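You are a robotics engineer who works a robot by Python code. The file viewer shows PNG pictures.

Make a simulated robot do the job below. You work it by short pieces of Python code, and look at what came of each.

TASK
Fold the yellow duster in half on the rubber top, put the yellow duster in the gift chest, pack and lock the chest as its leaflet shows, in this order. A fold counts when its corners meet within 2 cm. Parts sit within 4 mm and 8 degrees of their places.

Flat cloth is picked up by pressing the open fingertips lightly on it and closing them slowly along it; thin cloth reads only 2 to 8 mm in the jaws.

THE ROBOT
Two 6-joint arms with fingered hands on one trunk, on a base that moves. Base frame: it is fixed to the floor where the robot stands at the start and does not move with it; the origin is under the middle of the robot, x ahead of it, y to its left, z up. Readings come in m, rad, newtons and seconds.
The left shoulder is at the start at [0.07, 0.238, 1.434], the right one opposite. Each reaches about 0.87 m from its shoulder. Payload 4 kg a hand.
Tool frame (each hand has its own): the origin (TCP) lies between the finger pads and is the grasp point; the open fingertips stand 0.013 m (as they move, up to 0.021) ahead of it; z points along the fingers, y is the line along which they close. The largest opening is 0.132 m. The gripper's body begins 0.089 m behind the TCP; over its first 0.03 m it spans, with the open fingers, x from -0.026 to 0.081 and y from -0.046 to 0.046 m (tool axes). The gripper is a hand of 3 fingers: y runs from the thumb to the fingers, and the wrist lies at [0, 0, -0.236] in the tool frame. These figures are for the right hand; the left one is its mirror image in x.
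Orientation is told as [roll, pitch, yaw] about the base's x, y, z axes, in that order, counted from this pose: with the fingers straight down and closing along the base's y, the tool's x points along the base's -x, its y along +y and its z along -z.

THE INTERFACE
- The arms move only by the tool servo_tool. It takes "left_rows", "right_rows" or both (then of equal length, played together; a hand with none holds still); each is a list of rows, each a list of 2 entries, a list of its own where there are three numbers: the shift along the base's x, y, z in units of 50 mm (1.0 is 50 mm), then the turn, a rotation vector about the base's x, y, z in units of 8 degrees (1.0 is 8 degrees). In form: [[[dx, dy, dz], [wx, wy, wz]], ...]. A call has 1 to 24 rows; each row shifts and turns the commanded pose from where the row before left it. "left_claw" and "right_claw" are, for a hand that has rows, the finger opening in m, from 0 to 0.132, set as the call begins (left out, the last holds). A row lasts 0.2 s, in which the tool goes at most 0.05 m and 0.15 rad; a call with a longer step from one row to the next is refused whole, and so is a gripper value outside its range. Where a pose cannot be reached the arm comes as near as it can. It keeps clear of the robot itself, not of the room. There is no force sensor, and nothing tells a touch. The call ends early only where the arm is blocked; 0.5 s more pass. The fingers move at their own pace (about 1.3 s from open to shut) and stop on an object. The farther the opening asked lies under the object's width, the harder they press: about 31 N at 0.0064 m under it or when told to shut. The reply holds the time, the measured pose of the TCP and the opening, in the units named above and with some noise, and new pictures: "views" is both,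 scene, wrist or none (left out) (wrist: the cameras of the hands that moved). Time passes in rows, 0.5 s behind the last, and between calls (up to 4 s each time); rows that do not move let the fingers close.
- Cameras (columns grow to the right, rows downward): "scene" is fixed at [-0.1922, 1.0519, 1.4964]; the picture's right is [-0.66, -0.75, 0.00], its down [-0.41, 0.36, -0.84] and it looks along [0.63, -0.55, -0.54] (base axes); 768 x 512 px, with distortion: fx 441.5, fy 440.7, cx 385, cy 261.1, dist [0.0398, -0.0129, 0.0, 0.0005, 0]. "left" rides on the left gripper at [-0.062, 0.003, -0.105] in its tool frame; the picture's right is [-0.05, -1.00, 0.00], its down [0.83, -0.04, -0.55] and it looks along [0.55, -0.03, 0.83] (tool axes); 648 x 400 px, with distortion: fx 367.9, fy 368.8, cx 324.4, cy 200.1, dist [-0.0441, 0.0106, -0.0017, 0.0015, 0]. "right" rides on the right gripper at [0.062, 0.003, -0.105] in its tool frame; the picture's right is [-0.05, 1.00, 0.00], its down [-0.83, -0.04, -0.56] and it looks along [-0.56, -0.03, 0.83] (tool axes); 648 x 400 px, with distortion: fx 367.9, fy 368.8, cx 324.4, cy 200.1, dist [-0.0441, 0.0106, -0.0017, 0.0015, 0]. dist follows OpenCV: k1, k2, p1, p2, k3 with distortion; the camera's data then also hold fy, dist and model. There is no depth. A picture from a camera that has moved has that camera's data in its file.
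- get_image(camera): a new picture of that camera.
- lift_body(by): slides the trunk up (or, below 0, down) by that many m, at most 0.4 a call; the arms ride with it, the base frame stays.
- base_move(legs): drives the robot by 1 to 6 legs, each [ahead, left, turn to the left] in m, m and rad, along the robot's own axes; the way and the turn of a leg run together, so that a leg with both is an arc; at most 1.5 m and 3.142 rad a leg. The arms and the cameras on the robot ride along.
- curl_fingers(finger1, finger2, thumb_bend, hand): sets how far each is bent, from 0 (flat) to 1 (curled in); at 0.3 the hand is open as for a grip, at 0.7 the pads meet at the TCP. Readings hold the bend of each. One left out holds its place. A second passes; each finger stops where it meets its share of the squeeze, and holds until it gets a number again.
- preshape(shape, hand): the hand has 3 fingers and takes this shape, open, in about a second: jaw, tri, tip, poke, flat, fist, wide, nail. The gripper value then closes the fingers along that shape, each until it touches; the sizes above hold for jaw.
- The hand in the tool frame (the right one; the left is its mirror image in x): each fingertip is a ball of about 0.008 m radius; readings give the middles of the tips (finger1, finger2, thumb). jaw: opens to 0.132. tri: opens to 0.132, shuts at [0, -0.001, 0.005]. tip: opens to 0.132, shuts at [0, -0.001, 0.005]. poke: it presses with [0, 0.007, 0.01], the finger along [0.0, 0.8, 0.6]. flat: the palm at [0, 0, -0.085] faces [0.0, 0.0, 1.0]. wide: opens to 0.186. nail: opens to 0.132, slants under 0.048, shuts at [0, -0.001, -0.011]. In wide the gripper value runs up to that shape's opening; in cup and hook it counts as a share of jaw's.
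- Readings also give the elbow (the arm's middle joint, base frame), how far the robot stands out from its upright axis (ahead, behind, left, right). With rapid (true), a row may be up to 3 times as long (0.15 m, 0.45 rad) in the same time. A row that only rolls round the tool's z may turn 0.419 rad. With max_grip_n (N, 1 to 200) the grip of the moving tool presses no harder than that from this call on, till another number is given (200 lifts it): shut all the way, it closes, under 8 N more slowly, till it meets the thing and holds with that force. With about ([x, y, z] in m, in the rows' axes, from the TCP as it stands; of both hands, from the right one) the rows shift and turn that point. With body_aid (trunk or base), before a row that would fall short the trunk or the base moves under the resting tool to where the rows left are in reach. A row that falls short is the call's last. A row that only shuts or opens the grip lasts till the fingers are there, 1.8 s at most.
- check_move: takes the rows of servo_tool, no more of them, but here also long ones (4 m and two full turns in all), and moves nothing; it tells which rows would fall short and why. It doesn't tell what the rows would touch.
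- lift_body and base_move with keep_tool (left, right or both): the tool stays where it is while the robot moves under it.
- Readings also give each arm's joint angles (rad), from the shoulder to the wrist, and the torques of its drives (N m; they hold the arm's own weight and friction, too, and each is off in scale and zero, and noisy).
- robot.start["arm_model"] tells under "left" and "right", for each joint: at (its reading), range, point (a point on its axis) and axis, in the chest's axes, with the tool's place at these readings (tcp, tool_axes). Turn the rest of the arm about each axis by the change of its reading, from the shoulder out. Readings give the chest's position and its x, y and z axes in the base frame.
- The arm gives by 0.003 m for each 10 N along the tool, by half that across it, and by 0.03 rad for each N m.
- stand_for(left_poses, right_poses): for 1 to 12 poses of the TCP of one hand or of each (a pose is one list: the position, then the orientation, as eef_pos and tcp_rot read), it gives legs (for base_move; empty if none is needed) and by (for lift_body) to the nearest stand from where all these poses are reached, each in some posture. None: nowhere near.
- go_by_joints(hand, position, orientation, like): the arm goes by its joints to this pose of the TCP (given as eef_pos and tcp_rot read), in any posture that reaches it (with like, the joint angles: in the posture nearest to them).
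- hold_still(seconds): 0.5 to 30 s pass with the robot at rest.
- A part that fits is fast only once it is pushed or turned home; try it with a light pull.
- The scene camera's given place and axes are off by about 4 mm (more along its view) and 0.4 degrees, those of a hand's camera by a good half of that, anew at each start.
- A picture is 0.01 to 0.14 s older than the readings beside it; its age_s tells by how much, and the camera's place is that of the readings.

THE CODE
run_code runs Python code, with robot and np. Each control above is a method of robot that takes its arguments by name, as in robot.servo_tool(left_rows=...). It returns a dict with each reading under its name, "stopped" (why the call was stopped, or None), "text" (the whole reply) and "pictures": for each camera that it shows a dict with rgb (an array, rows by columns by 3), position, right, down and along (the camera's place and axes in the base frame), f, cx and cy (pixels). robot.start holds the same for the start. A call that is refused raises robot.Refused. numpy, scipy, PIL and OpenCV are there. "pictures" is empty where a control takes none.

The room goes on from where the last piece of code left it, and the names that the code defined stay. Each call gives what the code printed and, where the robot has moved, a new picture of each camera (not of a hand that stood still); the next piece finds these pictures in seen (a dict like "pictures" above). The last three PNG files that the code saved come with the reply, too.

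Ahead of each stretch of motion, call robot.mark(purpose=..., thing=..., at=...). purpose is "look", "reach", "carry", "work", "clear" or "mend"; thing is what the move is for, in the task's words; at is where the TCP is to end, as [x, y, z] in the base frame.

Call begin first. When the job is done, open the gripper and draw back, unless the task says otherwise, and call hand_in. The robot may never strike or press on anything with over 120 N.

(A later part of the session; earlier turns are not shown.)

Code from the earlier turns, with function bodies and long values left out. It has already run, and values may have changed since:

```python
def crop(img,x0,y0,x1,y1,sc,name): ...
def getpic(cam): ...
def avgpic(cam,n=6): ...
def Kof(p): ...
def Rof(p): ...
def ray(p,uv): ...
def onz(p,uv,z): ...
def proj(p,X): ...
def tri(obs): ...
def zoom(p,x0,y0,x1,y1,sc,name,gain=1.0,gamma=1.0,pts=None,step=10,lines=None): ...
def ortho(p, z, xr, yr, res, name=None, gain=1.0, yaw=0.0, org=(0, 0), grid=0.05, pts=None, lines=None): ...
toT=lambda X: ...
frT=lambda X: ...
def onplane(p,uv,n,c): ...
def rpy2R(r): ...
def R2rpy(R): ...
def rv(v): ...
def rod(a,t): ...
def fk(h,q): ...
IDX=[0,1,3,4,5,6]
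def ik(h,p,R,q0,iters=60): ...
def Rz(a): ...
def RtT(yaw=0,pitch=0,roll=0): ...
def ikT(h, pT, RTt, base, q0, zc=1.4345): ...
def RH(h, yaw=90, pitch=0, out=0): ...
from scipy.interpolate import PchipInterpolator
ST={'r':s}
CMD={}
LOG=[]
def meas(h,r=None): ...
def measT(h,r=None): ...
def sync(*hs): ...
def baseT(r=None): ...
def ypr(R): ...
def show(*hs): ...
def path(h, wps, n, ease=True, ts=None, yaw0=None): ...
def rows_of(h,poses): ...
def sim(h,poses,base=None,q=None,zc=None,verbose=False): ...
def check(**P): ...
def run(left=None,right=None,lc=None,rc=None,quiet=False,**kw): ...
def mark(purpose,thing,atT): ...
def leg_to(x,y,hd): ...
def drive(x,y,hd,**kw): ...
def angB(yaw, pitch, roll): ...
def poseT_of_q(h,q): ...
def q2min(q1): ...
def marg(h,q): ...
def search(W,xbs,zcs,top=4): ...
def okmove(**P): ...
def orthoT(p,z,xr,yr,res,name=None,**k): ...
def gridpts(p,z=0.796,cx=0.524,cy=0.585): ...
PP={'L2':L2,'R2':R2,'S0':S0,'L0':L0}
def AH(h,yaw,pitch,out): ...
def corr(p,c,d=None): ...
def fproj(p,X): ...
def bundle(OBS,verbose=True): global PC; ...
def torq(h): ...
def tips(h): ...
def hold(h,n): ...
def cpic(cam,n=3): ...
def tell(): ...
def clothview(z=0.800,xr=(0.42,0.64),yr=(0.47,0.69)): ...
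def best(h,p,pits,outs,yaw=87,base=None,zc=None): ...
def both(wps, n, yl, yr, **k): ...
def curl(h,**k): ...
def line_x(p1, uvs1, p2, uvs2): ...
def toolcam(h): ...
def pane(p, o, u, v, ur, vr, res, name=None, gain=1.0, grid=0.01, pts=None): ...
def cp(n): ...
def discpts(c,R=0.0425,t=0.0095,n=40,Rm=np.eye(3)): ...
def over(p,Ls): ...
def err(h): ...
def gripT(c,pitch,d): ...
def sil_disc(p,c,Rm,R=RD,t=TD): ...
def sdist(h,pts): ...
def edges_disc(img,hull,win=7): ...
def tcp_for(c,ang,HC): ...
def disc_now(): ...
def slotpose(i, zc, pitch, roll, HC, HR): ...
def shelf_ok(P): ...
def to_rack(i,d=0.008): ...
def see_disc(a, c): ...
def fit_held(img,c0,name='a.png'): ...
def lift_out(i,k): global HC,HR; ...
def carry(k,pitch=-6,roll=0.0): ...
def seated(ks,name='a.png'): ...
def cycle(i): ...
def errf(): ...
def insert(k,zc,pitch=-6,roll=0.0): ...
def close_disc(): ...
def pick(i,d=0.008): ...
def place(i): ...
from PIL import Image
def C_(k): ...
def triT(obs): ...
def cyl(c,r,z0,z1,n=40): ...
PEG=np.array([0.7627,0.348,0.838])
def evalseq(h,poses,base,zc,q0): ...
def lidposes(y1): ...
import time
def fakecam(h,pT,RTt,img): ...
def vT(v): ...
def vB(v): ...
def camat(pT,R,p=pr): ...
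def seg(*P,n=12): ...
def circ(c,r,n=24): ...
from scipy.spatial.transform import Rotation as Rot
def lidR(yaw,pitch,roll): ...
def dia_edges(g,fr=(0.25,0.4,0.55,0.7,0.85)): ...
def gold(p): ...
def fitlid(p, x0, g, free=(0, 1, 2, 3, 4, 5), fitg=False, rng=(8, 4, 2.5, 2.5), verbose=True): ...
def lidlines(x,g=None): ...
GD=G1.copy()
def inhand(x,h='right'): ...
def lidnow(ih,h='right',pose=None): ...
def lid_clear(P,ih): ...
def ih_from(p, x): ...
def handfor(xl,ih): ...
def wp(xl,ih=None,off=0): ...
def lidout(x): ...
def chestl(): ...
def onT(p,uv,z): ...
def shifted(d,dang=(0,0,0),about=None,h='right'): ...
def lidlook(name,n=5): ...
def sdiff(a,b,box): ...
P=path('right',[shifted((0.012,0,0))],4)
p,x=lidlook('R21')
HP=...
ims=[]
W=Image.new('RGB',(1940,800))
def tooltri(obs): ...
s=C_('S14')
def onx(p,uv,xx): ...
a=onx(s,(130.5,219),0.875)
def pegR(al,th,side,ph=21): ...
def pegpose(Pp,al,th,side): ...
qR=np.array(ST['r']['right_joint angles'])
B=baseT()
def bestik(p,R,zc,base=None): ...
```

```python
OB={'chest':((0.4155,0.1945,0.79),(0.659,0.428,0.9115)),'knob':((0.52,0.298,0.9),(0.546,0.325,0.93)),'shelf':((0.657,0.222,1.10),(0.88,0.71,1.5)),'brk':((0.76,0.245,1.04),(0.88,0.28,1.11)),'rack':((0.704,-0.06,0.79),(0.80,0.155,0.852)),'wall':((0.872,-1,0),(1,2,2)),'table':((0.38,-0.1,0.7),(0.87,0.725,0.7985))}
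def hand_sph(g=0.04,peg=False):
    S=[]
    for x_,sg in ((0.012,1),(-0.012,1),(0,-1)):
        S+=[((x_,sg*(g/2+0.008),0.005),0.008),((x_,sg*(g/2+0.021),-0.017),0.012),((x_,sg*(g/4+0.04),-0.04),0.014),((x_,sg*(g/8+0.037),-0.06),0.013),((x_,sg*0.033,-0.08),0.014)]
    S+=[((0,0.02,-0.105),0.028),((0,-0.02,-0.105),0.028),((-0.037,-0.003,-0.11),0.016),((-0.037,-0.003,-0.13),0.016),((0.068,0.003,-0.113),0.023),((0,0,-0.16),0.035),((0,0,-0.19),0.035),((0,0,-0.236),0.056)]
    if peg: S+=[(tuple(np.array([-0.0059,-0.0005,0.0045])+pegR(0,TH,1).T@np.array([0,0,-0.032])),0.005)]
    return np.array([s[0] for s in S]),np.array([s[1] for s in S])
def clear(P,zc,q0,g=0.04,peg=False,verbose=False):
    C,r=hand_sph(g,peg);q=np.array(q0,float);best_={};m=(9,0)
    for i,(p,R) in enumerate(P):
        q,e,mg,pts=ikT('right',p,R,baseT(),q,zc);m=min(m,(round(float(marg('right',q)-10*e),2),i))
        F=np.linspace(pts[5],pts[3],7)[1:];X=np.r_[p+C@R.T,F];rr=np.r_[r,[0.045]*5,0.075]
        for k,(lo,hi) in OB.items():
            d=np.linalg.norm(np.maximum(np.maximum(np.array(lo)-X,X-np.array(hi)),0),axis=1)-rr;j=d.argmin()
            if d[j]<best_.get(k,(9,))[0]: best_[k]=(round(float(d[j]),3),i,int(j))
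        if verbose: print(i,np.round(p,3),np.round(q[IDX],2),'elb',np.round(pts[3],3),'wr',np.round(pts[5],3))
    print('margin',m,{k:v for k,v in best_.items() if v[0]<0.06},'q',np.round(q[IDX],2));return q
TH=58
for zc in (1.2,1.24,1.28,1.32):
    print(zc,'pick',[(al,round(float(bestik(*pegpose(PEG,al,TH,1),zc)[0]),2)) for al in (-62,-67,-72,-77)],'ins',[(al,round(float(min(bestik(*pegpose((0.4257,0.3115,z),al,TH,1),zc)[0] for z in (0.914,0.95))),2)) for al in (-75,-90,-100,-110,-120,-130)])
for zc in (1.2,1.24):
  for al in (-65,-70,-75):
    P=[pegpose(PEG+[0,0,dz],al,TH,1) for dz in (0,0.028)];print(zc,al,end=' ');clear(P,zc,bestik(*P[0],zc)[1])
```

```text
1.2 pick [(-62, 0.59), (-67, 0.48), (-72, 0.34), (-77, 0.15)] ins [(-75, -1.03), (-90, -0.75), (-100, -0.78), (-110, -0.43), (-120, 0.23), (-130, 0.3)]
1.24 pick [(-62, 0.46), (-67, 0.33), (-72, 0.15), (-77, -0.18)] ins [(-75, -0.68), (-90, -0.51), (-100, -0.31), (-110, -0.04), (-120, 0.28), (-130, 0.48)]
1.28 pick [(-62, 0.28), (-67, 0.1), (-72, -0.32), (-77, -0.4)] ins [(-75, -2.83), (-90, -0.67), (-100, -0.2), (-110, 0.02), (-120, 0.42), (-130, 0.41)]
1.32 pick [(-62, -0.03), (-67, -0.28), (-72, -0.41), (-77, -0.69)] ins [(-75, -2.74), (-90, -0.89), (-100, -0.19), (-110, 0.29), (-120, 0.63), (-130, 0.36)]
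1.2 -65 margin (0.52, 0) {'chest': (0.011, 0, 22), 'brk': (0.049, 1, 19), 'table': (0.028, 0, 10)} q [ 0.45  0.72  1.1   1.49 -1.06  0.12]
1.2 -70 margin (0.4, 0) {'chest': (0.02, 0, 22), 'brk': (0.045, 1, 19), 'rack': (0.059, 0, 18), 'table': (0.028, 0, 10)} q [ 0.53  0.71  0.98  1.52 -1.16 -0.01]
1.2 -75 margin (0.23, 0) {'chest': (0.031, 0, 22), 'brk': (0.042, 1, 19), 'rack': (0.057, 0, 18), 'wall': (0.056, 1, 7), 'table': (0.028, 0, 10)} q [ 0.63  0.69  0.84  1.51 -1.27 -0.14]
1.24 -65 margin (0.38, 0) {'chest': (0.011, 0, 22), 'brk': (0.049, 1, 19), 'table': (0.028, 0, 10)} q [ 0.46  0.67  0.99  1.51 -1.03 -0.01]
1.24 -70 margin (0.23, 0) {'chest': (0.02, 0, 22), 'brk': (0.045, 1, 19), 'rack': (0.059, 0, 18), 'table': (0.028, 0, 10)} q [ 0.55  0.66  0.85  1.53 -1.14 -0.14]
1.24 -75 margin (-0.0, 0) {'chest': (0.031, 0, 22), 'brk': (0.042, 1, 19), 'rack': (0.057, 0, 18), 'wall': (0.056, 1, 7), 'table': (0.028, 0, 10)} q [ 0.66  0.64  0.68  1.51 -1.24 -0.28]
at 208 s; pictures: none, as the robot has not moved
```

```python
def path2(h,W,n,ts=None,start=None,ease=True):
    W=[start or CMD[h]]+list(W);R0_=W[-1][1]
    V=np.array([np.r_[p,Rot.from_matrix(R@R0_.T).as_rotvec()] for p,R in W])
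    if ts is None:
        d=np.maximum(np.linalg.norm(np.diff(V[:,:3],axis=0),axis=1)/0.035,np.linalg.norm(np.diff(V[:,3:],axis=0),axis=1)/0.15)+1e-6;t=np.r_[0,np.cumsum(d)]/d.sum()
    else: t=np.r_[0,ts]
    f=PchipInterpolator(t,V,axis=0) if len(V)>2 else (lambda u:V[0]+np.outer(u,V[1]-V[0]))
    w=np.ones(n)
    if ease and n>=3: w[0]=0.55;w[-1]=0.45
    if ease and n>=6: w[-2]=0.8;w[-1]=0.35
    return [(v[:3],Rot.from_rotvec(v[3:]).as_matrix()@R0_) for v in f(np.cumsum(w)/w.sum())]
def steps(P,start):
    Q=[start]+list(P);return round(max(np.linalg.norm(b[0]-a[0]) for a,b in zip(Q,Q[1:])),3),round(max(Rot.from_matrix(b[1]@a[1].T).magnitude() for a,b in zip(Q,Q[1:])),3)
AL=-70;ZP=1.21
p0,R0c=CMD['right']
A_=pegpose((0.615,0.215,0.975),-62,45,1)
P1=path2('right',[(p0+[0,0,0.03],R0c),A_],18,ts=[0.13,1.0]);print(steps(P1,CMD['right']));q=clear(P1[2:],1.4875,qR)
for zc in np.linspace(1.4875,ZP,5): q=clear([A_],zc,q)
PRE=pegpose(PEG+[-0.006,-0.017,0.024],AL,TH,1)
P2=path2('right',[pegpose((0.70,0.235,0.955),-68,53,1),pegpose((0.742,0.29,0.905),AL,TH,1),PRE],10,start=A_);print(steps(P2,A_));q=clear(P2,ZP,q)
G_=pegpose(PEG,AL,TH,1);UP=pegpose(PEG+[0,0,0.03],AL,TH,1);q=clear([G_,UP],ZP,q)
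for a2,zc in ((-128,ZP),):
    P3=path2('right',[pegpose((0.745,0.30,0.92),AL,TH,1),pegpose((0.68,0.25,0.972),-80,TH,1),pegpose((0.53,0.26,0.975),-112,TH,1),pegpose((0.4257,0.3115,0.955),a2,TH,1)],16,start=UP);print(steps(P3,UP));clear(P3+[pegpose((0.4257,0.3115,0.914),a2,TH,1)],zc,q,g=0.02,peg=True,verbose=True)
```

```text
(np.float64(0.016), 0.185)
margin (0.36, 0) {'chest': (0.036, 0, 10), 'knob': (0.022, 0, 10), 'shelf': (0.042, 8, 22)} q [-0.23  0.89  1.32  1.76 -0.72 -0.03]
margin (0.82, 0) {'chest': (0.052, 0, 10), 'shelf': (0.059, 0, 19)} q [-0.23  0.89  1.32  1.76 -0.72 -0.03]
margin (0.73, 0) {'chest': (0.052, 0, 10), 'shelf': (0.059, 0, 19)} q [-0.42  1.17  1.54  1.95 -0.58  0.1 ]
margin (-0.07, 0) {'chest': (0.052, 0, 10), 'shelf': (0.059, 0, 19)} q [-0.71  1.63  1.62  2.71 -0.35 -0.24]
margin (0.12, 0) {'chest': (0.052, 0, 10), 'shelf': (0.059, 0, 19)} q [-0.43  1.56  1.64  2.11 -0.54  0.36]
margin (-0.09, 0) {'chest': (0.052, 0, 10), 'shelf': (0.059, 0, 19)} q [-0.36  1.77  1.71  2.11 -0.55  0.6 ]
(np.float64(0.029), 0.059)
margin (-0.05, 0) {'chest': (0.01, 6, 12), 'shelf': (0.01, 3, 19), 'brk': (0.039, 4, 2), 'table': (0.052, 9, 10)} q [ 0.49  0.73  0.97  1.57 -1.15 -0.06]
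margin (0.36, 0) {'chest': (0.02, 0, 22), 'brk': (0.044, 1, 19), 'rack': (0.059, 0, 18), 'table': (0.028, 0, 10)} q [ 0.53  0.7   0.96  1.52 -1.15 -0.04]
(np.float64(0.034), 0.126)
0 [0.759 0.336 0.888] [ 0.51  0.74  1.    1.55 -1.17 -0.01] elb [0.376 0.109 1.018] wr [0.69  0.148 1.013]
1 [0.752 0.316 0.91 ] [ 0.45  0.81  1.08  1.62 -1.17  0.04] elb [0.37  0.084 1.026] wr [0.683 0.128 1.035]
2 [0.742 0.298 0.929] [ 0.39  0.9   1.16  1.7  -1.16  0.07] elb [0.362 0.058 1.037] wr [0.674 0.11  1.054]
3 [0.727 0.278 0.949] [ 0.31  1.01  1.23  1.83 -1.16  0.07] elb [0.353 0.029 1.056] wr [0.664 0.088 1.075]
4 [0.706 0.26  0.968] [ 0.22  1.12  1.27  1.99 -1.17  0.02] elb [0.344 0.002 1.081] wr [0.654 0.066 1.094]
5 [0.682 0.25  0.979] [ 0.11  1.23  1.32  2.15 -1.17 -0.06] elb [ 0.336 -0.018  1.107] wr [0.645 0.053 1.104]
6 [0.657 0.25  0.98 ] [ 0.01  1.31  1.36  2.29 -1.17 -0.15] elb [ 0.331 -0.03   1.127] wr [0.636 0.051 1.105]
7 [0.628 0.251 0.981] [-0.09  1.39  1.4   2.42 -1.19 -0.27] elb [ 0.328 -0.038  1.149] wr [0.63  0.051 1.106]
8 [0.596 0.253 0.982] [-0.22  1.49  1.44  2.57 -1.22 -0.41] elb [ 0.33  -0.042  1.178] wr [0.623 0.054 1.107]
9 [0.564 0.255 0.982] [-0.31  1.57  1.47  2.67 -1.26 -0.54] elb [ 0.335 -0.041  1.201] wr [0.619 0.062 1.107]
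10 [0.534 0.258 0.982] [-0.22  1.48  1.53  2.53 -1.34 -0.48] elb [ 0.329 -0.043  1.176] wr [0.612 0.081 1.103]
11 [0.507 0.263 0.981] [-0.26  1.5   1.6   2.53 -1.33 -0.51] elb [ 0.33  -0.043  1.181] wr [0.601 0.1   1.1  ]
12 [0.48  0.275 0.977] [-0.29  1.52  1.68  2.53 -1.31 -0.54] elb [ 0.331 -0.043  1.186] wr [0.587 0.12  1.096]
13 [0.454 0.29  0.971] [-0.31  1.51  1.76  2.5  -1.29 -0.53] elb [ 0.33  -0.043  1.183] wr [0.571 0.14  1.09 ]
14 [0.434 0.304 0.965] [-0.29  1.46  1.82  2.43 -1.31 -0.49] elb [ 0.326 -0.044  1.168] wr [0.558 0.155 1.086]
15 [0.425 0.31  0.962] [-0.31  1.48  1.84  2.45 -1.29 -0.51] elb [ 0.327 -0.044  1.175] wr [0.552 0.16  1.084]
16 [0.425 0.31  0.921] [-0.27  1.3   1.8   2.29 -1.37 -0.48] elb [ 0.309 -0.043  1.12 ] wr [0.548 0.152 1.047]
margin (0.11, 12) {'chest': (-0.005, 16, 23), 'knob': (0.028, 16, 8), 'shelf': (0.001, 4, 19), 'brk': (0.024, 4, 2), 'table': (0.045, 0, 23)} q [-0.27  1.3   1.8   2.29 -1.37 -0.48]
at 208 s; pictures: none, as the robot has not moved
```

```python
ZP=1.22
for A_ in (pegpose((0.645,0.225,0.95),-55,50,1),pegpose((0.63,0.24,0.95),-50,50,1)):
    print('--- A',np.round(A_[0],3))
    P1=path2('right',[(p0+[0,0,0.026],R0c),A_],20,ts=[0.1,1.0]);print(steps(P1,CMD['right']));q=clear(P1[2:],1.4875,qR,g=0.036)
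    for zc in np.linspace(1.4875,ZP,5): q=clear([A_],zc,q,g=0.036)
    P2=path2('right',[pegpose((0.705,0.245,0.94),-63,55,1),pegpose((0.747,0.295,0.895),AL,TH,1),PRE],10,start=A_);print(steps(P2,A_));q=clear(P2,ZP,q,g=0.036)
q=clear([G_,UP],ZP,q)
B_=pegpose((0.715,0.245,0.935),-66,TH,1)
P3=path2('right',[pegpose((0.752,0.31,0.89),AL,TH,1),B_],7,start=UP);print(steps(P3,UP));q=clear(P3,ZP,q,g=0.02,peg=True)
for zc in (1.3,1.35,1.38,1.40): q_=clear([B_],zc,q,g=0.02,peg=True)
for zc,a2 in ((1.36,-90),(1.36,-105),(1.39,-90)):
    P4=path2('right',[pegpose((0.655,0.215,0.962),-64,TH,1),pegpose((0.53,0.245,0.968),-72,TH,1),pegpose((0.4257,0.3115,0.95),a2,TH,1)],12,start=B_);print(zc,a2,steps(P4,B_));q_=clear(P4,zc,q,g=0.02,peg=True,verbose=(a2==-90 and zc==1.36));clear([pegpose((0.4257,0.3115,0.914),a2,TH,1)],zc,q_,g=0.02)
```

```text
--- A [0.644 0.226 0.957]
(np.float64(0.015), 0.178)
margin (0.37, 0) {'chest': (0.024, 12, 10), 'knob': (0.016, 0, 10), 'shelf': (0.038, 9, 22)} q [-0.11  0.76  1.15  1.79 -0.67 -0.14]
margin (0.65, 0) {'chest': (0.027, 0, 10), 'shelf': (0.041, 0, 19)} q [-0.11  0.76  1.15  1.79 -0.67 -0.14]
margin (0.89, 0) {'chest': (0.027, 0, 10), 'shelf': (0.041, 0, 19)} q [-0.26  0.95  1.4   1.81 -0.58  0.1 ]
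margin (0.7, 0) {'chest': (0.027, 0, 10), 'shelf': (0.041, 0, 19)} q [-0.46  1.27  1.59  2.07 -0.41  0.18]
margin (-0.15, 0) {'chest': (0.027, 0, 10), 'shelf': (0.041, 0, 19)} q [-0.63  1.62  1.63  2.74 -0.28 -0.17]
margin (0.15, 0) {'chest': (0.027, 0, 10), 'shelf': (0.041, 0, 19)} q [-0.36  1.56  1.67  1.93 -0.45  0.64]
(np.float64(0.024), 0.061)
margin (-0.09, 0) {'chest': (0.009, 5, 12), 'shelf': (0.015, 2, 19), 'brk': (0.038, 6, 19), 'table': (0.052, 9, 10)} q [ 0.49  0.72  0.94  1.57 -1.14 -0.09]
--- A [0.629 0.241 0.957]
(np.float64(0.015), 0.185)
margin (0.37, 0) {'chest': (0.024, 12, 10), 'knob': (0.016, 0, 10), 'shelf': (0.046, 8, 22)} q [-0.21  0.74  1.3   1.64 -0.53  0.09]
margin (0.8, 0) {'chest': (0.027, 0, 10), 'knob': (0.058, 0, 11), 'shelf': (0.053, 0, 19)} q [-0.21  0.74  1.3   1.64 -0.53  0.09]
margin (0.81, 0) {'chest': (0.027, 0, 10), 'knob': (0.058, 0, 11), 'shelf': (0.053, 0, 19)} q [-0.34  0.95  1.54  1.59 -0.45  0.4 ]
margin (0.59, 0) {'chest': (0.027, 0, 10), 'knob': (0.058, 0, 11), 'shelf': (0.053, 0, 19)} q [-0.56  1.33  1.73  1.78 -0.22  0.59]
margin (0.2, 0) {'chest': (0.027, 0, 10), 'knob': (0.058, 0, 11), 'shelf': (0.053, 0, 19)} q [-0.59  1.55  1.75  1.95 -0.16  0.62]
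margin (-0.45, 0) {'chest': (0.027, 0, 10), 'knob': (0.058, 0, 11), 'shelf': (0.053, 0, 19)} q [-0.24  1.36  1.95  1.41 -0.58  1.12]
(np.float64(0.027), 0.084)
margin (-0.02, 0) {'chest': (0.009, 5, 12), 'shelf': (0.013, 2, 19), 'brk': (0.038, 6, 19), 'table': (0.052, 9, 10)} q [ 0.49  0.72  0.94  1.57 -1.14 -0.09]
margin (0.32, 0) {'chest': (0.02, 0, 22), 'brk': (0.044, 1, 19), 'rack': (0.059, 0, 18), 'table': (0.028, 0, 10)} q [ 0.53  0.69  0.93  1.52 -1.15 -0.07]
(np.float64(0.023), 0.022)
margin (0.46, 0) {'chest': (0.013, 3, 12), 'shelf': (0.027, 6, 19), 'brk': (0.036, 1, 19), 'table': (0.039, 0, 23)} q [ 0.03  1.17  1.34  2.07 -0.91  0.04]
margin (0.67, 0) {'chest': (0.024, 0, 11), 'shelf': (0.027, 0, 19), 'brk': (0.052, 0, 2)} q [ 0.11  0.97  1.17  1.94 -0.97 -0.11]
margin (0.5, 0) {'chest': (0.024, 0, 11), 'shelf': (0.027, 0, 19), 'brk': (0.052, 0, 2)} q [ 0.18  0.86  1.    1.89 -1.01 -0.25]
margin (0.38, 0) {'chest': (0.024, 0, 11), 'shelf': (0.027, 0, 19), 'brk': (0.052, 0, 2)} q [ 0.23  0.8   0.88  1.87 -1.03 -0.35]
margin (0.27, 0) {'chest': (0.024, 0, 11), 'shelf': (0.027, 0, 19), 'brk': (0.052, 0, 2)} q [ 0.28  0.76  0.77  1.86 -1.05 -0.42]
1.36 -90 (np.float64(0.032), 0.084)
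0 [0.7   0.234 0.95 ] [ 0.08  0.9   1.08  1.97 -0.95 -0.24] elb [0.312 0.027 1.164] wr [0.616 0.053 1.076]
1 [0.675 0.22  0.964] [-0.13  1.03  1.25  2.17 -0.82 -0.25] elb [ 0.293 -0.013  1.193] wr [0.588 0.039 1.089]
2 [0.648 0.215 0.97 ] [-0.34  1.16  1.38  2.41 -0.68 -0.34] elb [ 0.284 -0.041  1.23 ] wr [0.561 0.035 1.095]
3 [0.619 0.218 0.972] [-0.57  1.31  1.5   2.78 -0.55 -0.58] elb [ 0.289 -0.056  1.275] wr [0.534 0.037 1.097]
4 [0.589 0.225 0.974] [-0.78  1.49  1.55  2.86 -0.55 -0.97] elb [ 0.312 -0.053  1.32 ] wr [0.519 0.033 1.096]
5 [0.559 0.234 0.975] [-0.83  1.51  1.56  2.86 -0.61 -1.06] elb [ 0.314 -0.053  1.324] wr [0.51  0.031 1.089]
6 [0.53  0.244 0.975] [-0.77  1.41  1.59  2.86 -0.68 -0.96] elb [ 0.295 -0.06   1.301] wr [0.498 0.038 1.079]
7 [0.503 0.256 0.974] [-0.79  1.39  1.64  2.86 -0.68 -1.  ] elb [ 0.29  -0.062  1.298] wr [0.482 0.049 1.071]
8 [0.477 0.271 0.97 ] [-0.98  1.57  1.75  2.86 -0.55 -1.3 ] elb [ 0.325 -0.047  1.335] wr [0.461 0.068 1.073]
9 [0.452 0.288 0.965] [-0.98  1.56  1.82  2.86 -0.52 -1.3 ] elb [ 0.322 -0.048  1.333] wr [0.447 0.085 1.074]
10 [0.432 0.304 0.96 ] [-0.95  1.52  1.88  2.86 -0.49 -1.2 ] elb [ 0.313 -0.053  1.326] wr [0.434 0.102 1.077]
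11 [0.424 0.311 0.957] [-0.93  1.49  1.91  2.86 -0.47 -1.12] elb [ 0.307 -0.056  1.32 ] wr [0.428 0.11  1.079]
margin (-2.15, 6) {'chest': (0.001, 11, 23), 'knob': (0.04, 7, 23), 'shelf': (0.026, 0, 19), 'brk': (0.058, 0, 2)} q [-0.93  1.49  1.91  2.86 -0.47 -1.12]
margin (0.45, 0) {'chest': (-0.005, 0, 5), 'knob': (0.042, 0, 7)} q [-0.7   1.1   1.83  2.31 -0.63 -0.57]
1.36 -105 (np.float64(0.033), 0.155)
margin (-2.13, 6) {'chest': (0.001, 11, 23), 'knob': (0.04, 7, 23), 'shelf': (0.026, 0, 19), 'brk': (0.058, 0, 2)} q [-0.57  1.17  1.78  2.27 -0.91 -0.56]
margin (0.69, 0) {'chest': (-0.005, 0, 5), 'knob': (0.032, 0, 7)} q [-0.46  0.97  1.68  2.07 -1.05 -0.53]
1.39 -90 (np.float64(0.032), 0.084)
margin (-1.49, 7) {'chest': (0.001, 11, 23), 'knob': (0.04, 7, 23), 'shelf': (0.026, 0, 19), 'brk': (0.058, 0, 2)} q [-0.73  1.14  1.85  2.37 -0.6  -0.61]
margin (0.55, 0) {'chest': (-0.005, 0, 5), 'knob': (0.042, 0, 7)} q [-0.6   0.93  1.73  2.11 -0.75 -0.52]
at 208 s; pictures: none, as the robot has not moved
```

```python
def cond(q): return min(marg('right',q),abs(q[5])-0.2,1.45-q[1])
def keyposes(a2):
    return [pegpose(PEG,AL,TH,1),UP,pegpose((0.715,0.245,0.935),-66,TH,1),pegpose((0.655,0.215,0.962),-66,TH,1),pegpose((0.53,0.245,0.968),(-66+a2)/2,TH,1),pegpose((0.4257,0.3115,0.955),a2,TH,1),pegpose((0.4257,0.3115,0.914),a2,TH,1)]
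res=[];t0=time.time()
for hd in (22,31.7):
  for xb in (-0.06,-0.02,0.02):
    for yb in (0.16,0.22,0.28):
      for zc in (1.22,1.27,1.32):
        for a2 in (-75,-100):
            q=np.array([0.5,0.5,0,1.0,1.3,-1.3,0]);m=9
            for p,R in keyposes(a2):
                q,e,mg,pts=ikT('right',p,R,(xb,yb,hd),q,zc);m=min(m,cond(q)-10*e)
                if m<0: break
            res.append((round(float(m),2),xb,yb,hd,zc,a2))
res.sort(reverse=True);print(time.time()-t0)
for r in res[:16]: print(r)
```

```text
8.683176279067993
(0.32, -0.02, 0.16, 31.7, 1.22, -100)
(0.31, 0.02, 0.28, 22, 1.27, -100)
(0.29, 0.02, 0.22, 31.7, 1.32, -100)
(0.29, 0.02, 0.16, 31.7, 1.27, -100)
(0.26, 0.02, 0.22, 22, 1.22, -100)
(0.25, 0.02, 0.22, 22, 1.27, -100)
(0.21, 0.02, 0.28, 22, 1.22, -100)
(0.21, -0.02, 0.28, 22, 1.22, -100)
(0.21, -0.02, 0.22, 31.7, 1.27, -100)
(0.2, 0.02, 0.16, 31.7, 1.22, -100)
(0.14, 0.02, 0.22, 31.7, 1.32, -75)
(0.13, 0.02, 0.16, 31.7, 1.32, -100)
(0.11, 0.02, 0.22, 22, 1.27, -75)
(0.09, 0.02, 0.16, 31.7, 1.32, -75)
(0.09, -0.02, 0.22, 31.7, 1.27, -75)
(0.08, -0.02, 0.22, 22, 1.22, -75)
at 208 s; pictures: none, as the robot has not moved
```

```python
res=[]
for xb in (0.0,0.02,0.04):
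    for yb in (0.17,0.20,0.23):
      for zc in (1.27,1.30,1.33):
        for a2 in (-100,-110):
            q=np.array([0.5,0.5,0,1.0,1.3,-1.3,0]);m=9
            for p,R in keyposes(a2):
                q,e,mg,pts=ikT('right',p,R,(xb,yb,31.7),q,zc);m=min(m,cond(q)-10*e)
            res.append((round(float(m),2),xb,yb,zc,a2))
res.sort(reverse=True);print(res[:8])
def clear(P,zc,q0,g=0.04,peg=False,verbose=False,base=None):
    C,r=hand_sph(g,peg);q=np.array(q0,float);best_={};m=(9,0)
    for i,(p,R) in enumerate(P):
        q,e,mg,pts=ikT('right',p,R,base or baseT(),q,zc);m=min(m,(round(float(cond(q)-10*e),2),i))
        F=np.linspace(pts[5],pts[3],7)[1:];X=np.r_[p+C@R.T,F];rr=np.r_[r,[0.045]*5,0.075]
        for k,(lo,hi) in OB.items():
            d=np.linalg.norm(np.maximum(np.maximum(np.array(lo)-X,X-np.array(hi)),0),axis=1)-rr;j=d.argmin()
            if d[j]<best_.get(k,(9,))[0]: best_[k]=(round(float(d[j]),3),i,int(j))
        if verbose: print(i,np.round(p,3),np.round(q[IDX],2),'elb',np.round(pts[3],3),'wr',np.round(pts[5],3))
    print('margin',m,{k:v for k,v in best_.items() if v[0]<0.05},'q',np.round(q[IDX],2));return q
_,xb,yb,ZP,A2=res[0];B2=(xb,yb,31.7);dB=np.array([xb-baseT()[0],yb-baseT()[1],0])
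from scipy.spatial.transform import Slerp
RG=pegR(AL,TH,1);print(Rot.from_matrix(RG@R0c.T).magnitude())
for fr in (0.55,0.7):
    Rm=Slerp([0,1],Rot.from_matrix([R0c,RG]))(fr).as_matrix();A1=(np.array([0.575,0.345,0.965]),Rm)
    P1=path2('right',[(p0+[0,0,0.026],R0c),A1],15,ts=[0.15,1.0]);print(fr,steps(P1,CMD['right']));q=clear(P1[2:],1.4875,qR,g=0.036)
    for u in (0.33,0.66,1): q=clear([(A1[0]+u*dB,Rm)],1.4875,q,g=0.036,base=tuple(np.array(baseT())+u*dB))
    A_=(A1[0]+dB,Rm)
    for zc in np.linspace(1.4875,ZP,4)[1:]: q=clear([A_],zc,q,g=0.036,base=B2)
    P2=path2('right',[(np.array([0.715,0.225,0.94]),Slerp([0,1],Rot.from_matrix([Rm,RG]))(0.7).as_matrix()),pegpose((0.752,0.295,0.893),AL,TH,1),PRE],12,start=A_);print(steps(P2,A_));q=clear(P2,ZP,q,g=0.036,base=B2)
q=clear([G_,UP],ZP,q,base=B2)
P4=path2('right',[pegpose((0.754,0.31,0.89),AL,TH,1),pegpose((0.722,0.245,0.935),-68,TH,1),pegpose((0.655,0.21,0.962),-68,TH,1),pegpose((0.53,0.235,0.968),-85,TH,1),pegpose((0.4257,0.3115,0.95),A2,TH,1)],18,start=UP);print(steps(P4,UP));q_=clear(P4,ZP,q,g=0.02,peg=True,verbose=True,base=B2);clear([pegpose((0.4257,0.3115,0.914),A2,TH,1)],ZP,q_,g=0.02,base=B2,verbose=True)
```

```text
[(0.39, 0.02, 0.17, 1.27, -110), (0.38, 0.04, 0.17, 1.3, -110), (0.36, 0.04, 0.2, 1.3, -110), (0.36, 0.02, 0.2, 1.3, -110), (0.36, 0.0, 0.2, 1.27, -110), (0.35, 0.04, 0.2, 1.33, -110), (0.34, 0.02, 0.2, 1.27, -110), (0.33, 0.04, 0.2, 1.33, -100)]
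1.5750129484326032
0.55 (np.float64(0.014), 0.122)
margin (0.37, 0) {'chest': (0.032, 0, 10), 'knob': (0.014, 10, 10), 'shelf': (0.031, 10, 22)} q [ 0.09  0.57  1.32  1.14 -1.22 -0.36]
margin (0.79, 0) {'chest': (0.032, 0, 10), 'knob': (0.041, 0, 10), 'shelf': (0.035, 0, 15)} q [ 0.09  0.57  1.32  1.14 -1.22 -0.36]
margin (0.79, 0) {'chest': (0.032, 0, 10)} q [ 0.09  0.57  1.32  1.14 -1.22 -0.36]
margin (0.79, 0) {} q [ 0.09  0.57  1.32  1.14 -1.22 -0.36]
margin (0.71, 0) {} q [ 0.06  0.69  1.54  1.21 -1.29 -0.17]
margin (0.62, 0) {} q [ 0.07  0.83  1.7   1.31 -1.34 -0.01]
margin (0.47, 0) {} q [ 0.13  0.98  1.8   1.43 -1.39  0.12]
(np.float64(0.025), 0.111)
margin (0.52, 0) {'chest': (0.014, 6, 12), 'shelf': (0.032, 5, 19), 'brk': (0.034, 8, 19)} q [ 0.48  0.29  1.11  1.08 -0.96  0.15]
0.7 (np.float64(0.014), 0.155)
margin (0.37, 0) {'chest': (0.032, 11, 10), 'knob': (0.014, 9, 10), 'shelf': (0.038, 8, 22)} q [ 0.02  0.6   1.31  1.34 -1.06 -0.3 ]
margin (0.81, 0) {'chest': (0.032, 0, 10), 'knob': (0.036, 0, 10), 'shelf': (0.047, 0, 15)} q [ 0.02  0.6   1.31  1.34 -1.06 -0.3 ]
margin (0.81, 0) {'chest': (0.032, 0, 10)} q [ 0.02  0.6   1.31  1.34 -1.06 -0.3 ]
margin (0.81, 0) {} q [ 0.02  0.6   1.31  1.34 -1.06 -0.3 ]
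margin (0.7, 0) {} q [-0.04  0.75  1.55  1.39 -1.09 -0.09]
margin (0.52, 0) {} q [-0.07  0.93  1.72  1.48 -1.08  0.09]
margin (0.3, 0) {} q [-0.07  1.15  1.84  1.64 -1.03  0.22]
(np.float64(0.025), 0.074)
margin (0.38, 0) {'chest': (0.014, 6, 12), 'shelf': (0.034, 5, 19), 'brk': (0.034, 8, 19)} q [ 0.48  0.29  1.11  1.08 -0.96  0.15]
margin (0.44, 0) {'chest': (0.02, 0, 22), 'brk': (0.044, 1, 19), 'table': (0.028, 0, 10)} q [ 0.53  0.25  1.06  1.05 -0.96  0.15]
(np.float64(0.031), 0.099)
0 [0.758 0.334 0.883] [ 0.5   0.29  1.12  1.06 -0.98  0.18] elb [0.399 0.021 1.015] wr [0.69  0.146 1.008]
1 [0.753 0.311 0.897] [ 0.44  0.34  1.23  1.09 -1.01  0.23] elb [ 0.394 -0.004  1.011] wr [0.684 0.123 1.022]
2 [0.745 0.288 0.912] [ 0.38  0.41  1.35  1.13 -1.03  0.3 ] elb [ 0.387 -0.031  1.009] wr [0.675 0.1   1.037]
3 [0.734 0.265 0.927] [ 0.31  0.49  1.47  1.16 -1.02  0.39] elb [ 0.38  -0.061  1.01 ] wr [0.661 0.079 1.053]
4 [0.722 0.246 0.941] [ 0.24  0.56  1.58  1.2  -1.01  0.46] elb [ 0.373 -0.091  1.014] wr [0.646 0.061 1.066]
5 [0.703 0.23  0.953] [ 0.16  0.65  1.69  1.24 -0.97  0.53] elb [ 0.365 -0.123  1.023] wr [0.628 0.044 1.078]
6 [0.678 0.216 0.964] [ 0.05  0.76  1.81  1.29 -0.9   0.61] elb [ 0.355 -0.161  1.04 ] wr [0.603 0.03  1.089]
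7 [0.652 0.21  0.969] [-0.05  0.85  1.92  1.3  -0.82  0.7 ] elb [ 0.346 -0.19   1.058] wr [0.577 0.024 1.095]
8 [0.626 0.212 0.972] [-0.13  0.91  2.01  1.3  -0.76  0.74] elb [ 0.34  -0.207  1.071] wr [0.555 0.024 1.097]
9 [0.597 0.216 0.973] [-0.19  0.95  2.07  1.34 -0.74  0.72] elb [ 0.336 -0.219  1.081] wr [0.538 0.025 1.099]
10 [0.569 0.223 0.974] [-0.22  0.97  2.11  1.4  -0.74  0.66] elb [ 0.333 -0.225  1.086] wr [0.526 0.027 1.1  ]
11 [0.541 0.23  0.975] [-0.24  0.96  2.15  1.44 -0.78  0.58] elb [ 0.329 -0.224  1.083] wr [0.516 0.032 1.1  ]
12 [0.516 0.239 0.975] [-0.23  0.91  2.17  1.46 -0.86  0.53] elb [ 0.323 -0.218  1.071] wr [0.507 0.039 1.1  ]
13 [0.493 0.251 0.973] [-0.2   0.8   2.19  1.44 -0.98  0.47] elb [ 0.312 -0.198  1.046] wr [0.5   0.051 1.098]
14 [0.47  0.267 0.969] [-0.16  0.66  2.18  1.39 -1.15  0.4 ] elb [ 0.298 -0.166  1.015] wr [0.495 0.068 1.095]
15 [0.448 0.286 0.964] [-0.11  0.49  2.16  1.33 -1.33  0.33] elb [ 0.283 -0.123  0.986] wr [0.493 0.091 1.09 ]
16 [0.431 0.303 0.959] [-0.06  0.36  2.13  1.27 -1.48  0.26] elb [ 0.272 -0.083  0.968] wr [0.493 0.112 1.085]
17 [0.424 0.31  0.957] [-0.04  0.3   2.12  1.24 -1.54  0.23] elb [ 0.267 -0.065  0.963] wr [0.493 0.122 1.083]
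margin (0.33, 13) {'chest': (0.001, 17, 23), 'knob': (0.043, 14, 5), 'shelf': (0.028, 4, 19), 'brk': (0.034, 1, 19), 'table': (0.04, 0, 23)} q [-0.04  0.3   2.12  1.24 -1.54  0.23]
0 [0.424 0.31  0.921] [-0.08  0.26  2.04  1.22 -1.51  0.12] elb [ 0.251 -0.063  0.959] wr [0.493 0.122 1.047]
margin (0.47, 0) {'chest': (-0.005, 0, 5), 'knob': (0.031, 0, 7)} q [-0.08  0.26  2.04  1.22 -1.51  0.12]
at 208 s; pictures: none, as the robot has not moved
```

```python
Rm=Slerp([0,1],Rot.from_matrix([R0c,RG]))(0.58).as_matrix();A1=(np.array([0.578,0.345,0.97]),Rm)
P1=[CMD['right']]*2+path2('right',[(p0+[0,0,0.028],R0c),A1],13,ts=[0.16,1.0]);print(steps(P1,CMD['right']));q=clear(P1[4:],1.4875,qR,g=0.036)
mark('clear','lid',A1[0])
if steps(P1,CMD['right'])[1]<0.15 and okmove(right=P1):
    run(right=P1,rc=0.038)
    PP['S22']=avgpic('scene',8);s=C_('S22');zoom(s,320,225,520,365,7,'b.png',gain=1.7,step=10)
```

```text
(np.float64(0.016), 0.149)
margin (0.36, 0) {'chest': (0.035, 0, 10), 'knob': (0.019, 0, 10), 'shelf': (0.03, 8, 22)} q [ 0.08  0.58  1.32  1.18 -1.2  -0.34]
t 213.1 stopped None base [-0.0413  0.3816 31.6701] zc 1.4875
right T [0.5779 0.345  0.968 ] err [-0.1 -0.  -2. ] ypr [-56.3  -2.3  35.9] gap 0.0382 q [ 0.056  0.588  1.358  1.183 -1.182 -0.319]
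at 213 s; pictures: scene, right, b.png
```

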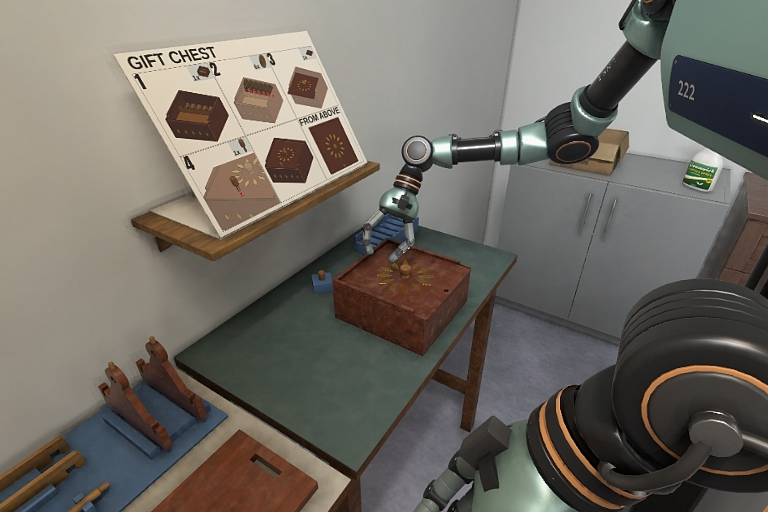

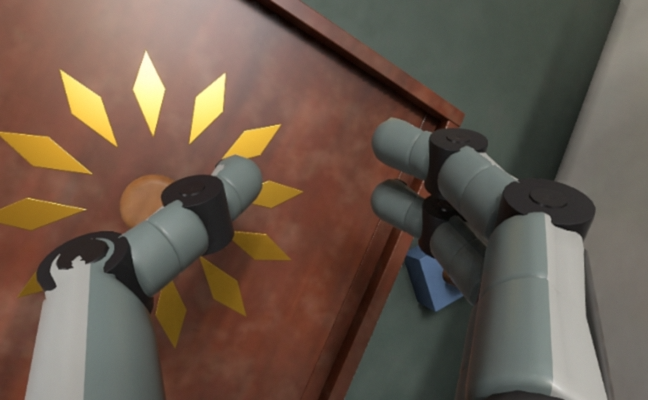

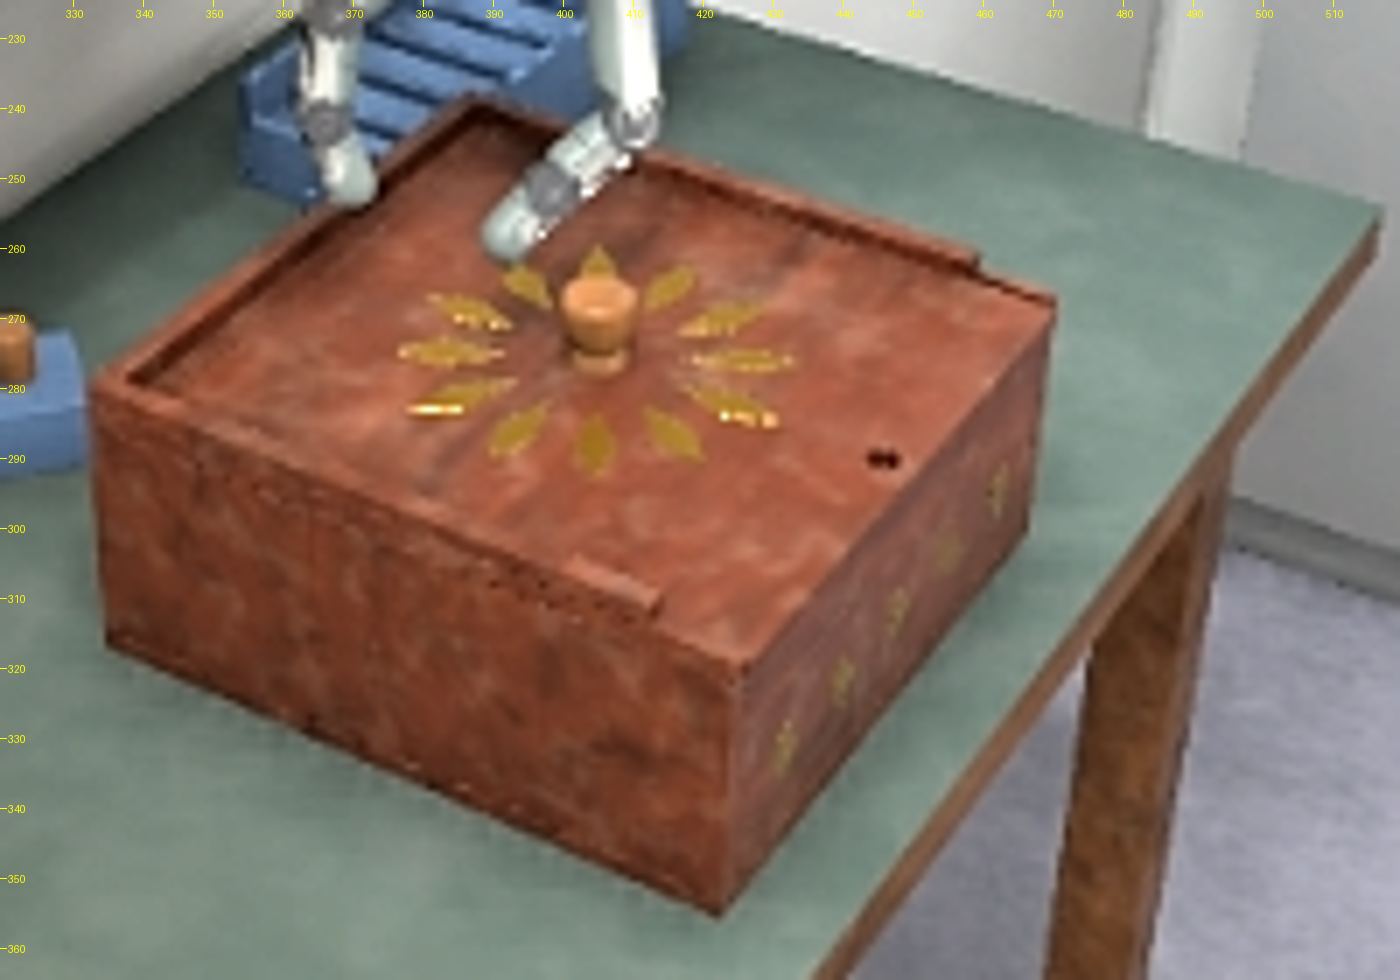

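```python
PP['R22']=avgpic('right',5);XL,_=fitlid(C_('R22'),(0.5328,0.3112,0.902,0,0,0),GD)
print(onT(C_('S22'),(445.5,290.0),0.902))
mark('reach','peg',G_[0])
drive(0.02,0.17,31.7)
r=robot.lift_body(by=1.27-ST['r']['chest position'][2],keep_tool='right');ST['r']=r;LOG.append(r);sync();show()
```

```text
lid [0.5323 0.3119 0.9011] [-0.08 -0.25 -0.19] g [0.0302 0.0522 0.0703 0.007 ] n 110 rms 0.12
[0.4263 0.3117 0.902 ]
t 215.4 stopped None base [ 0.0235  0.1728 31.8993] zc 1.4874
left T [0.2311 0.6931 1.1389] err [0. 0. 0.] ypr [-176.8  -26.9   10. ] gap 0.0211 q [-0.213  0.979  2.253  0.785 -1.288 -1.456]
right T [0.6405 0.1314 0.9666] err [0. 0. 0.] ypr [-56.5  -2.9  36.1] gap 0.0382 q [ 0.052  0.59   1.358  1.189 -1.176 -0.325]
t 219.3 stopped None base [ 0.0235  0.173  31.8993] zc 1.2707
left T [0.2317 0.696  0.9205] err [0. 0. 0.] ypr [-176.8  -26.9    9.9] gap 0.0211 q [-0.213  0.979  2.251  0.785 -1.286 -1.457]
right T [0.6405 0.1323 0.9688] err [0. 0. 0.] ypr [-56.5  -2.9  36.1] gap 0.0382 q [ 0.063  1.052  1.836  1.497 -1.279  0.164]
at 219 s; pictures: scene, right, left
```

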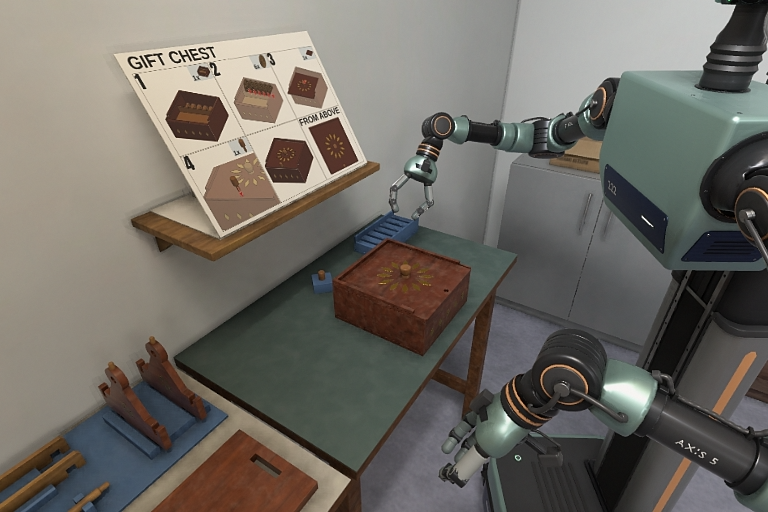

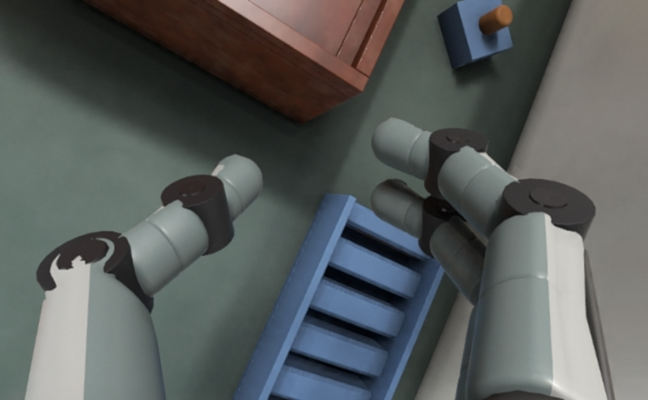

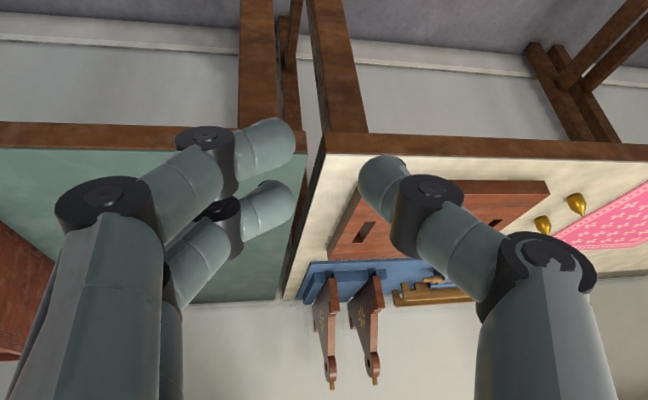

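```python
PP['R23']=avgpic('right',5);p=C_('R23')
L=cyl(PEG,0.009,0.827,0.849)+[seg((0.659,0.1945,0.7985),(0.659,0.1945,0.9115),(0.659,0.3,0.9115)),seg((0.659,0.1945,0.9115),(0.5,0.1945,0.9115))]
zoom(p,280,0,540,130,6,'a.png',gain=1.4,step=20,lines=[fproj(p,l) for l in L])
qR=np.array(ST['r']['right_joint angles']);Rm=CMD['right'][1]
PRE=pegpose(PEG+[-0.004,-0.016,0.022],AL,TH,1)
P2=path2('right',[(np.array([0.718,0.22,0.94]),Slerp([0,1],Rot.from_matrix([Rm,RG]))(0.7).as_matrix()),pegpose((0.755,0.295,0.897),AL,TH,1),PRE],12);print(steps(P2,CMD['right']));q=clear(P2,1.27,qR,g=0.038);check(right=P2)
```

```text
(np.float64(0.026), 0.107)
margin (0.44, 0) {'chest': (0.017, 6, 12), 'shelf': (0.035, 5, 19), 'brk': (0.03, 8, 19)} q [ 0.47  0.29  1.12  1.09 -0.96  0.15]
right max step 0.02555992136494062 0.10748555578765615
every row is in reach
right fingertips at the last pose, as now bent (base frame): [[0.658, 0.54, 0.881], [0.665, 0.528, 0.862], [0.61, 0.526, 0.855]]
at 219 s; pictures: scene, a.png
```

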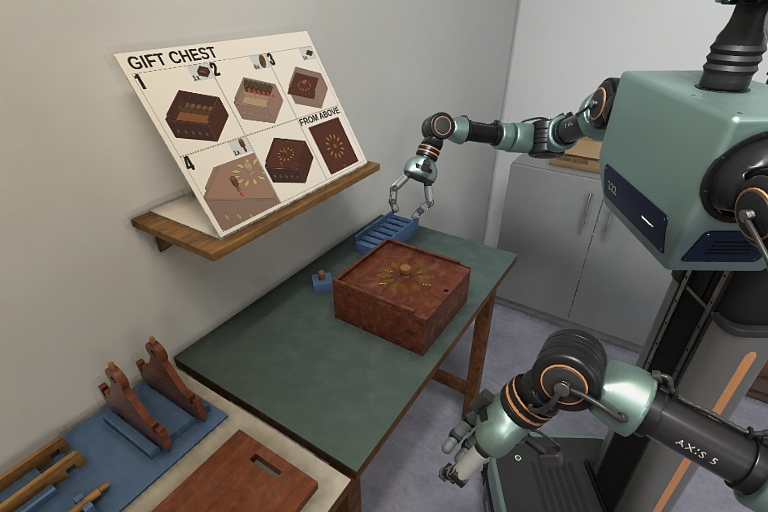

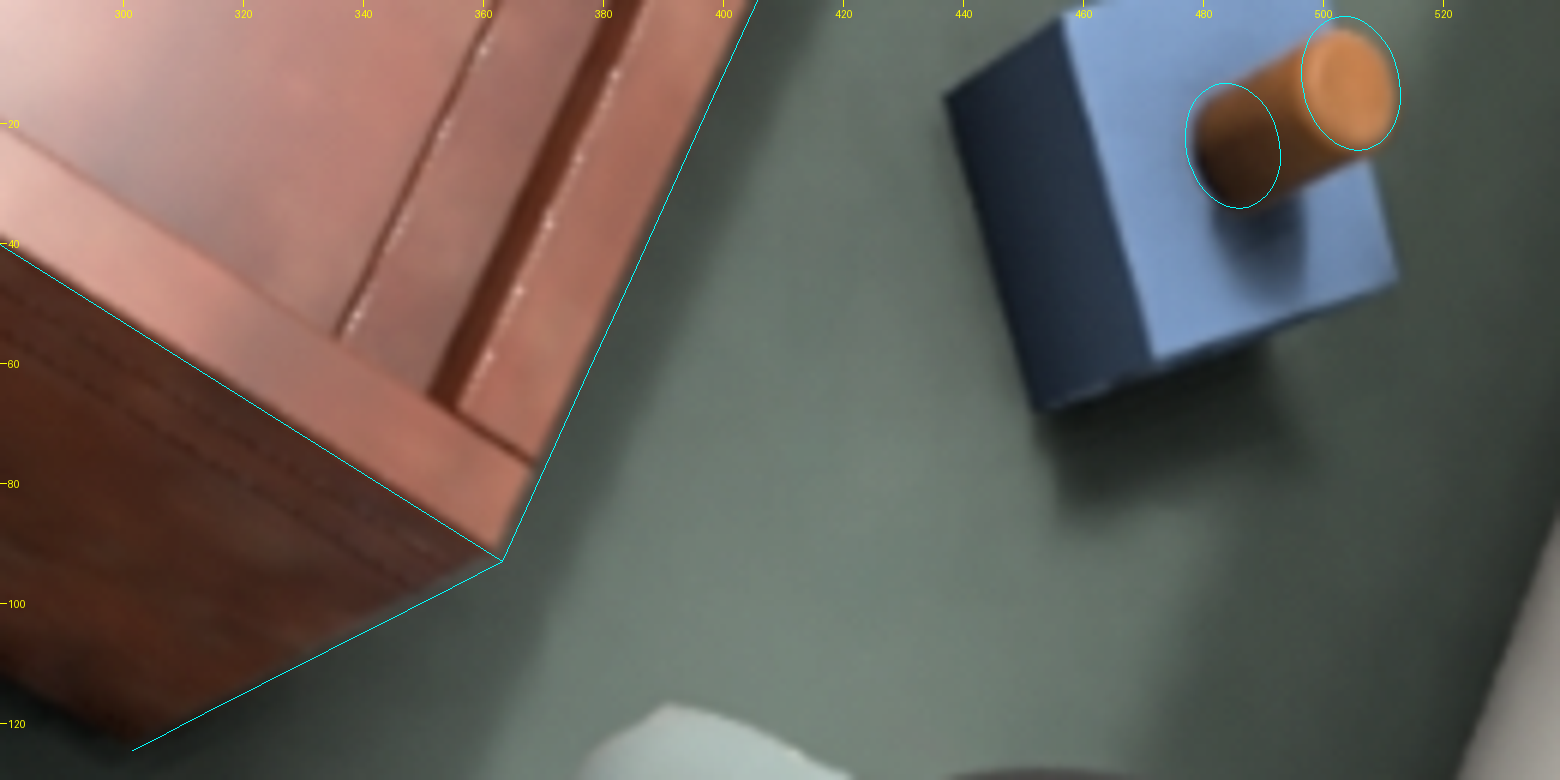

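```python
run(right=P2,rc=0.034,max_grip_n=16)
PP['R24']=avgpic('right',5);p=C_('R24');print(ST['r']['right_fingertips'],ST['r']['right_bend'],tips('right'))
zoom(p,200,60,460,260,6,'a.png',gain=1.6,step=20,lines=[fproj(p,l) for l in cyl(PEG,0.009,0.827,0.849)])
s=cpic('scene',5);zoom(s,290,195,410,305,9,'b.png',gain=1.7,step=10)
```

```text
t 222.7 stopped None base [ 0.0235  0.173  31.8993] zc 1.2714
right T [0.756  0.3307 0.8648] err [-0.8 -1.1 -2.4] ypr [-103.3  -28.5   52.6] gap 0.0332 q [ 0.461  0.284  1.134  1.077 -0.953  0.159]
[[0.0114, 0.0247, 0.0051], [-0.0116, 0.0254, 0.0046], [-0.0001, -0.0261, 0.0045]] [0.59, 0.6, 0.6] [[0.7789 0.3381 0.8786]
 [0.7833 0.324  0.8609]
 [0.7328 0.3379 0.8544]]
at 223 s; pictures: scene, right, a.png, b.png
```

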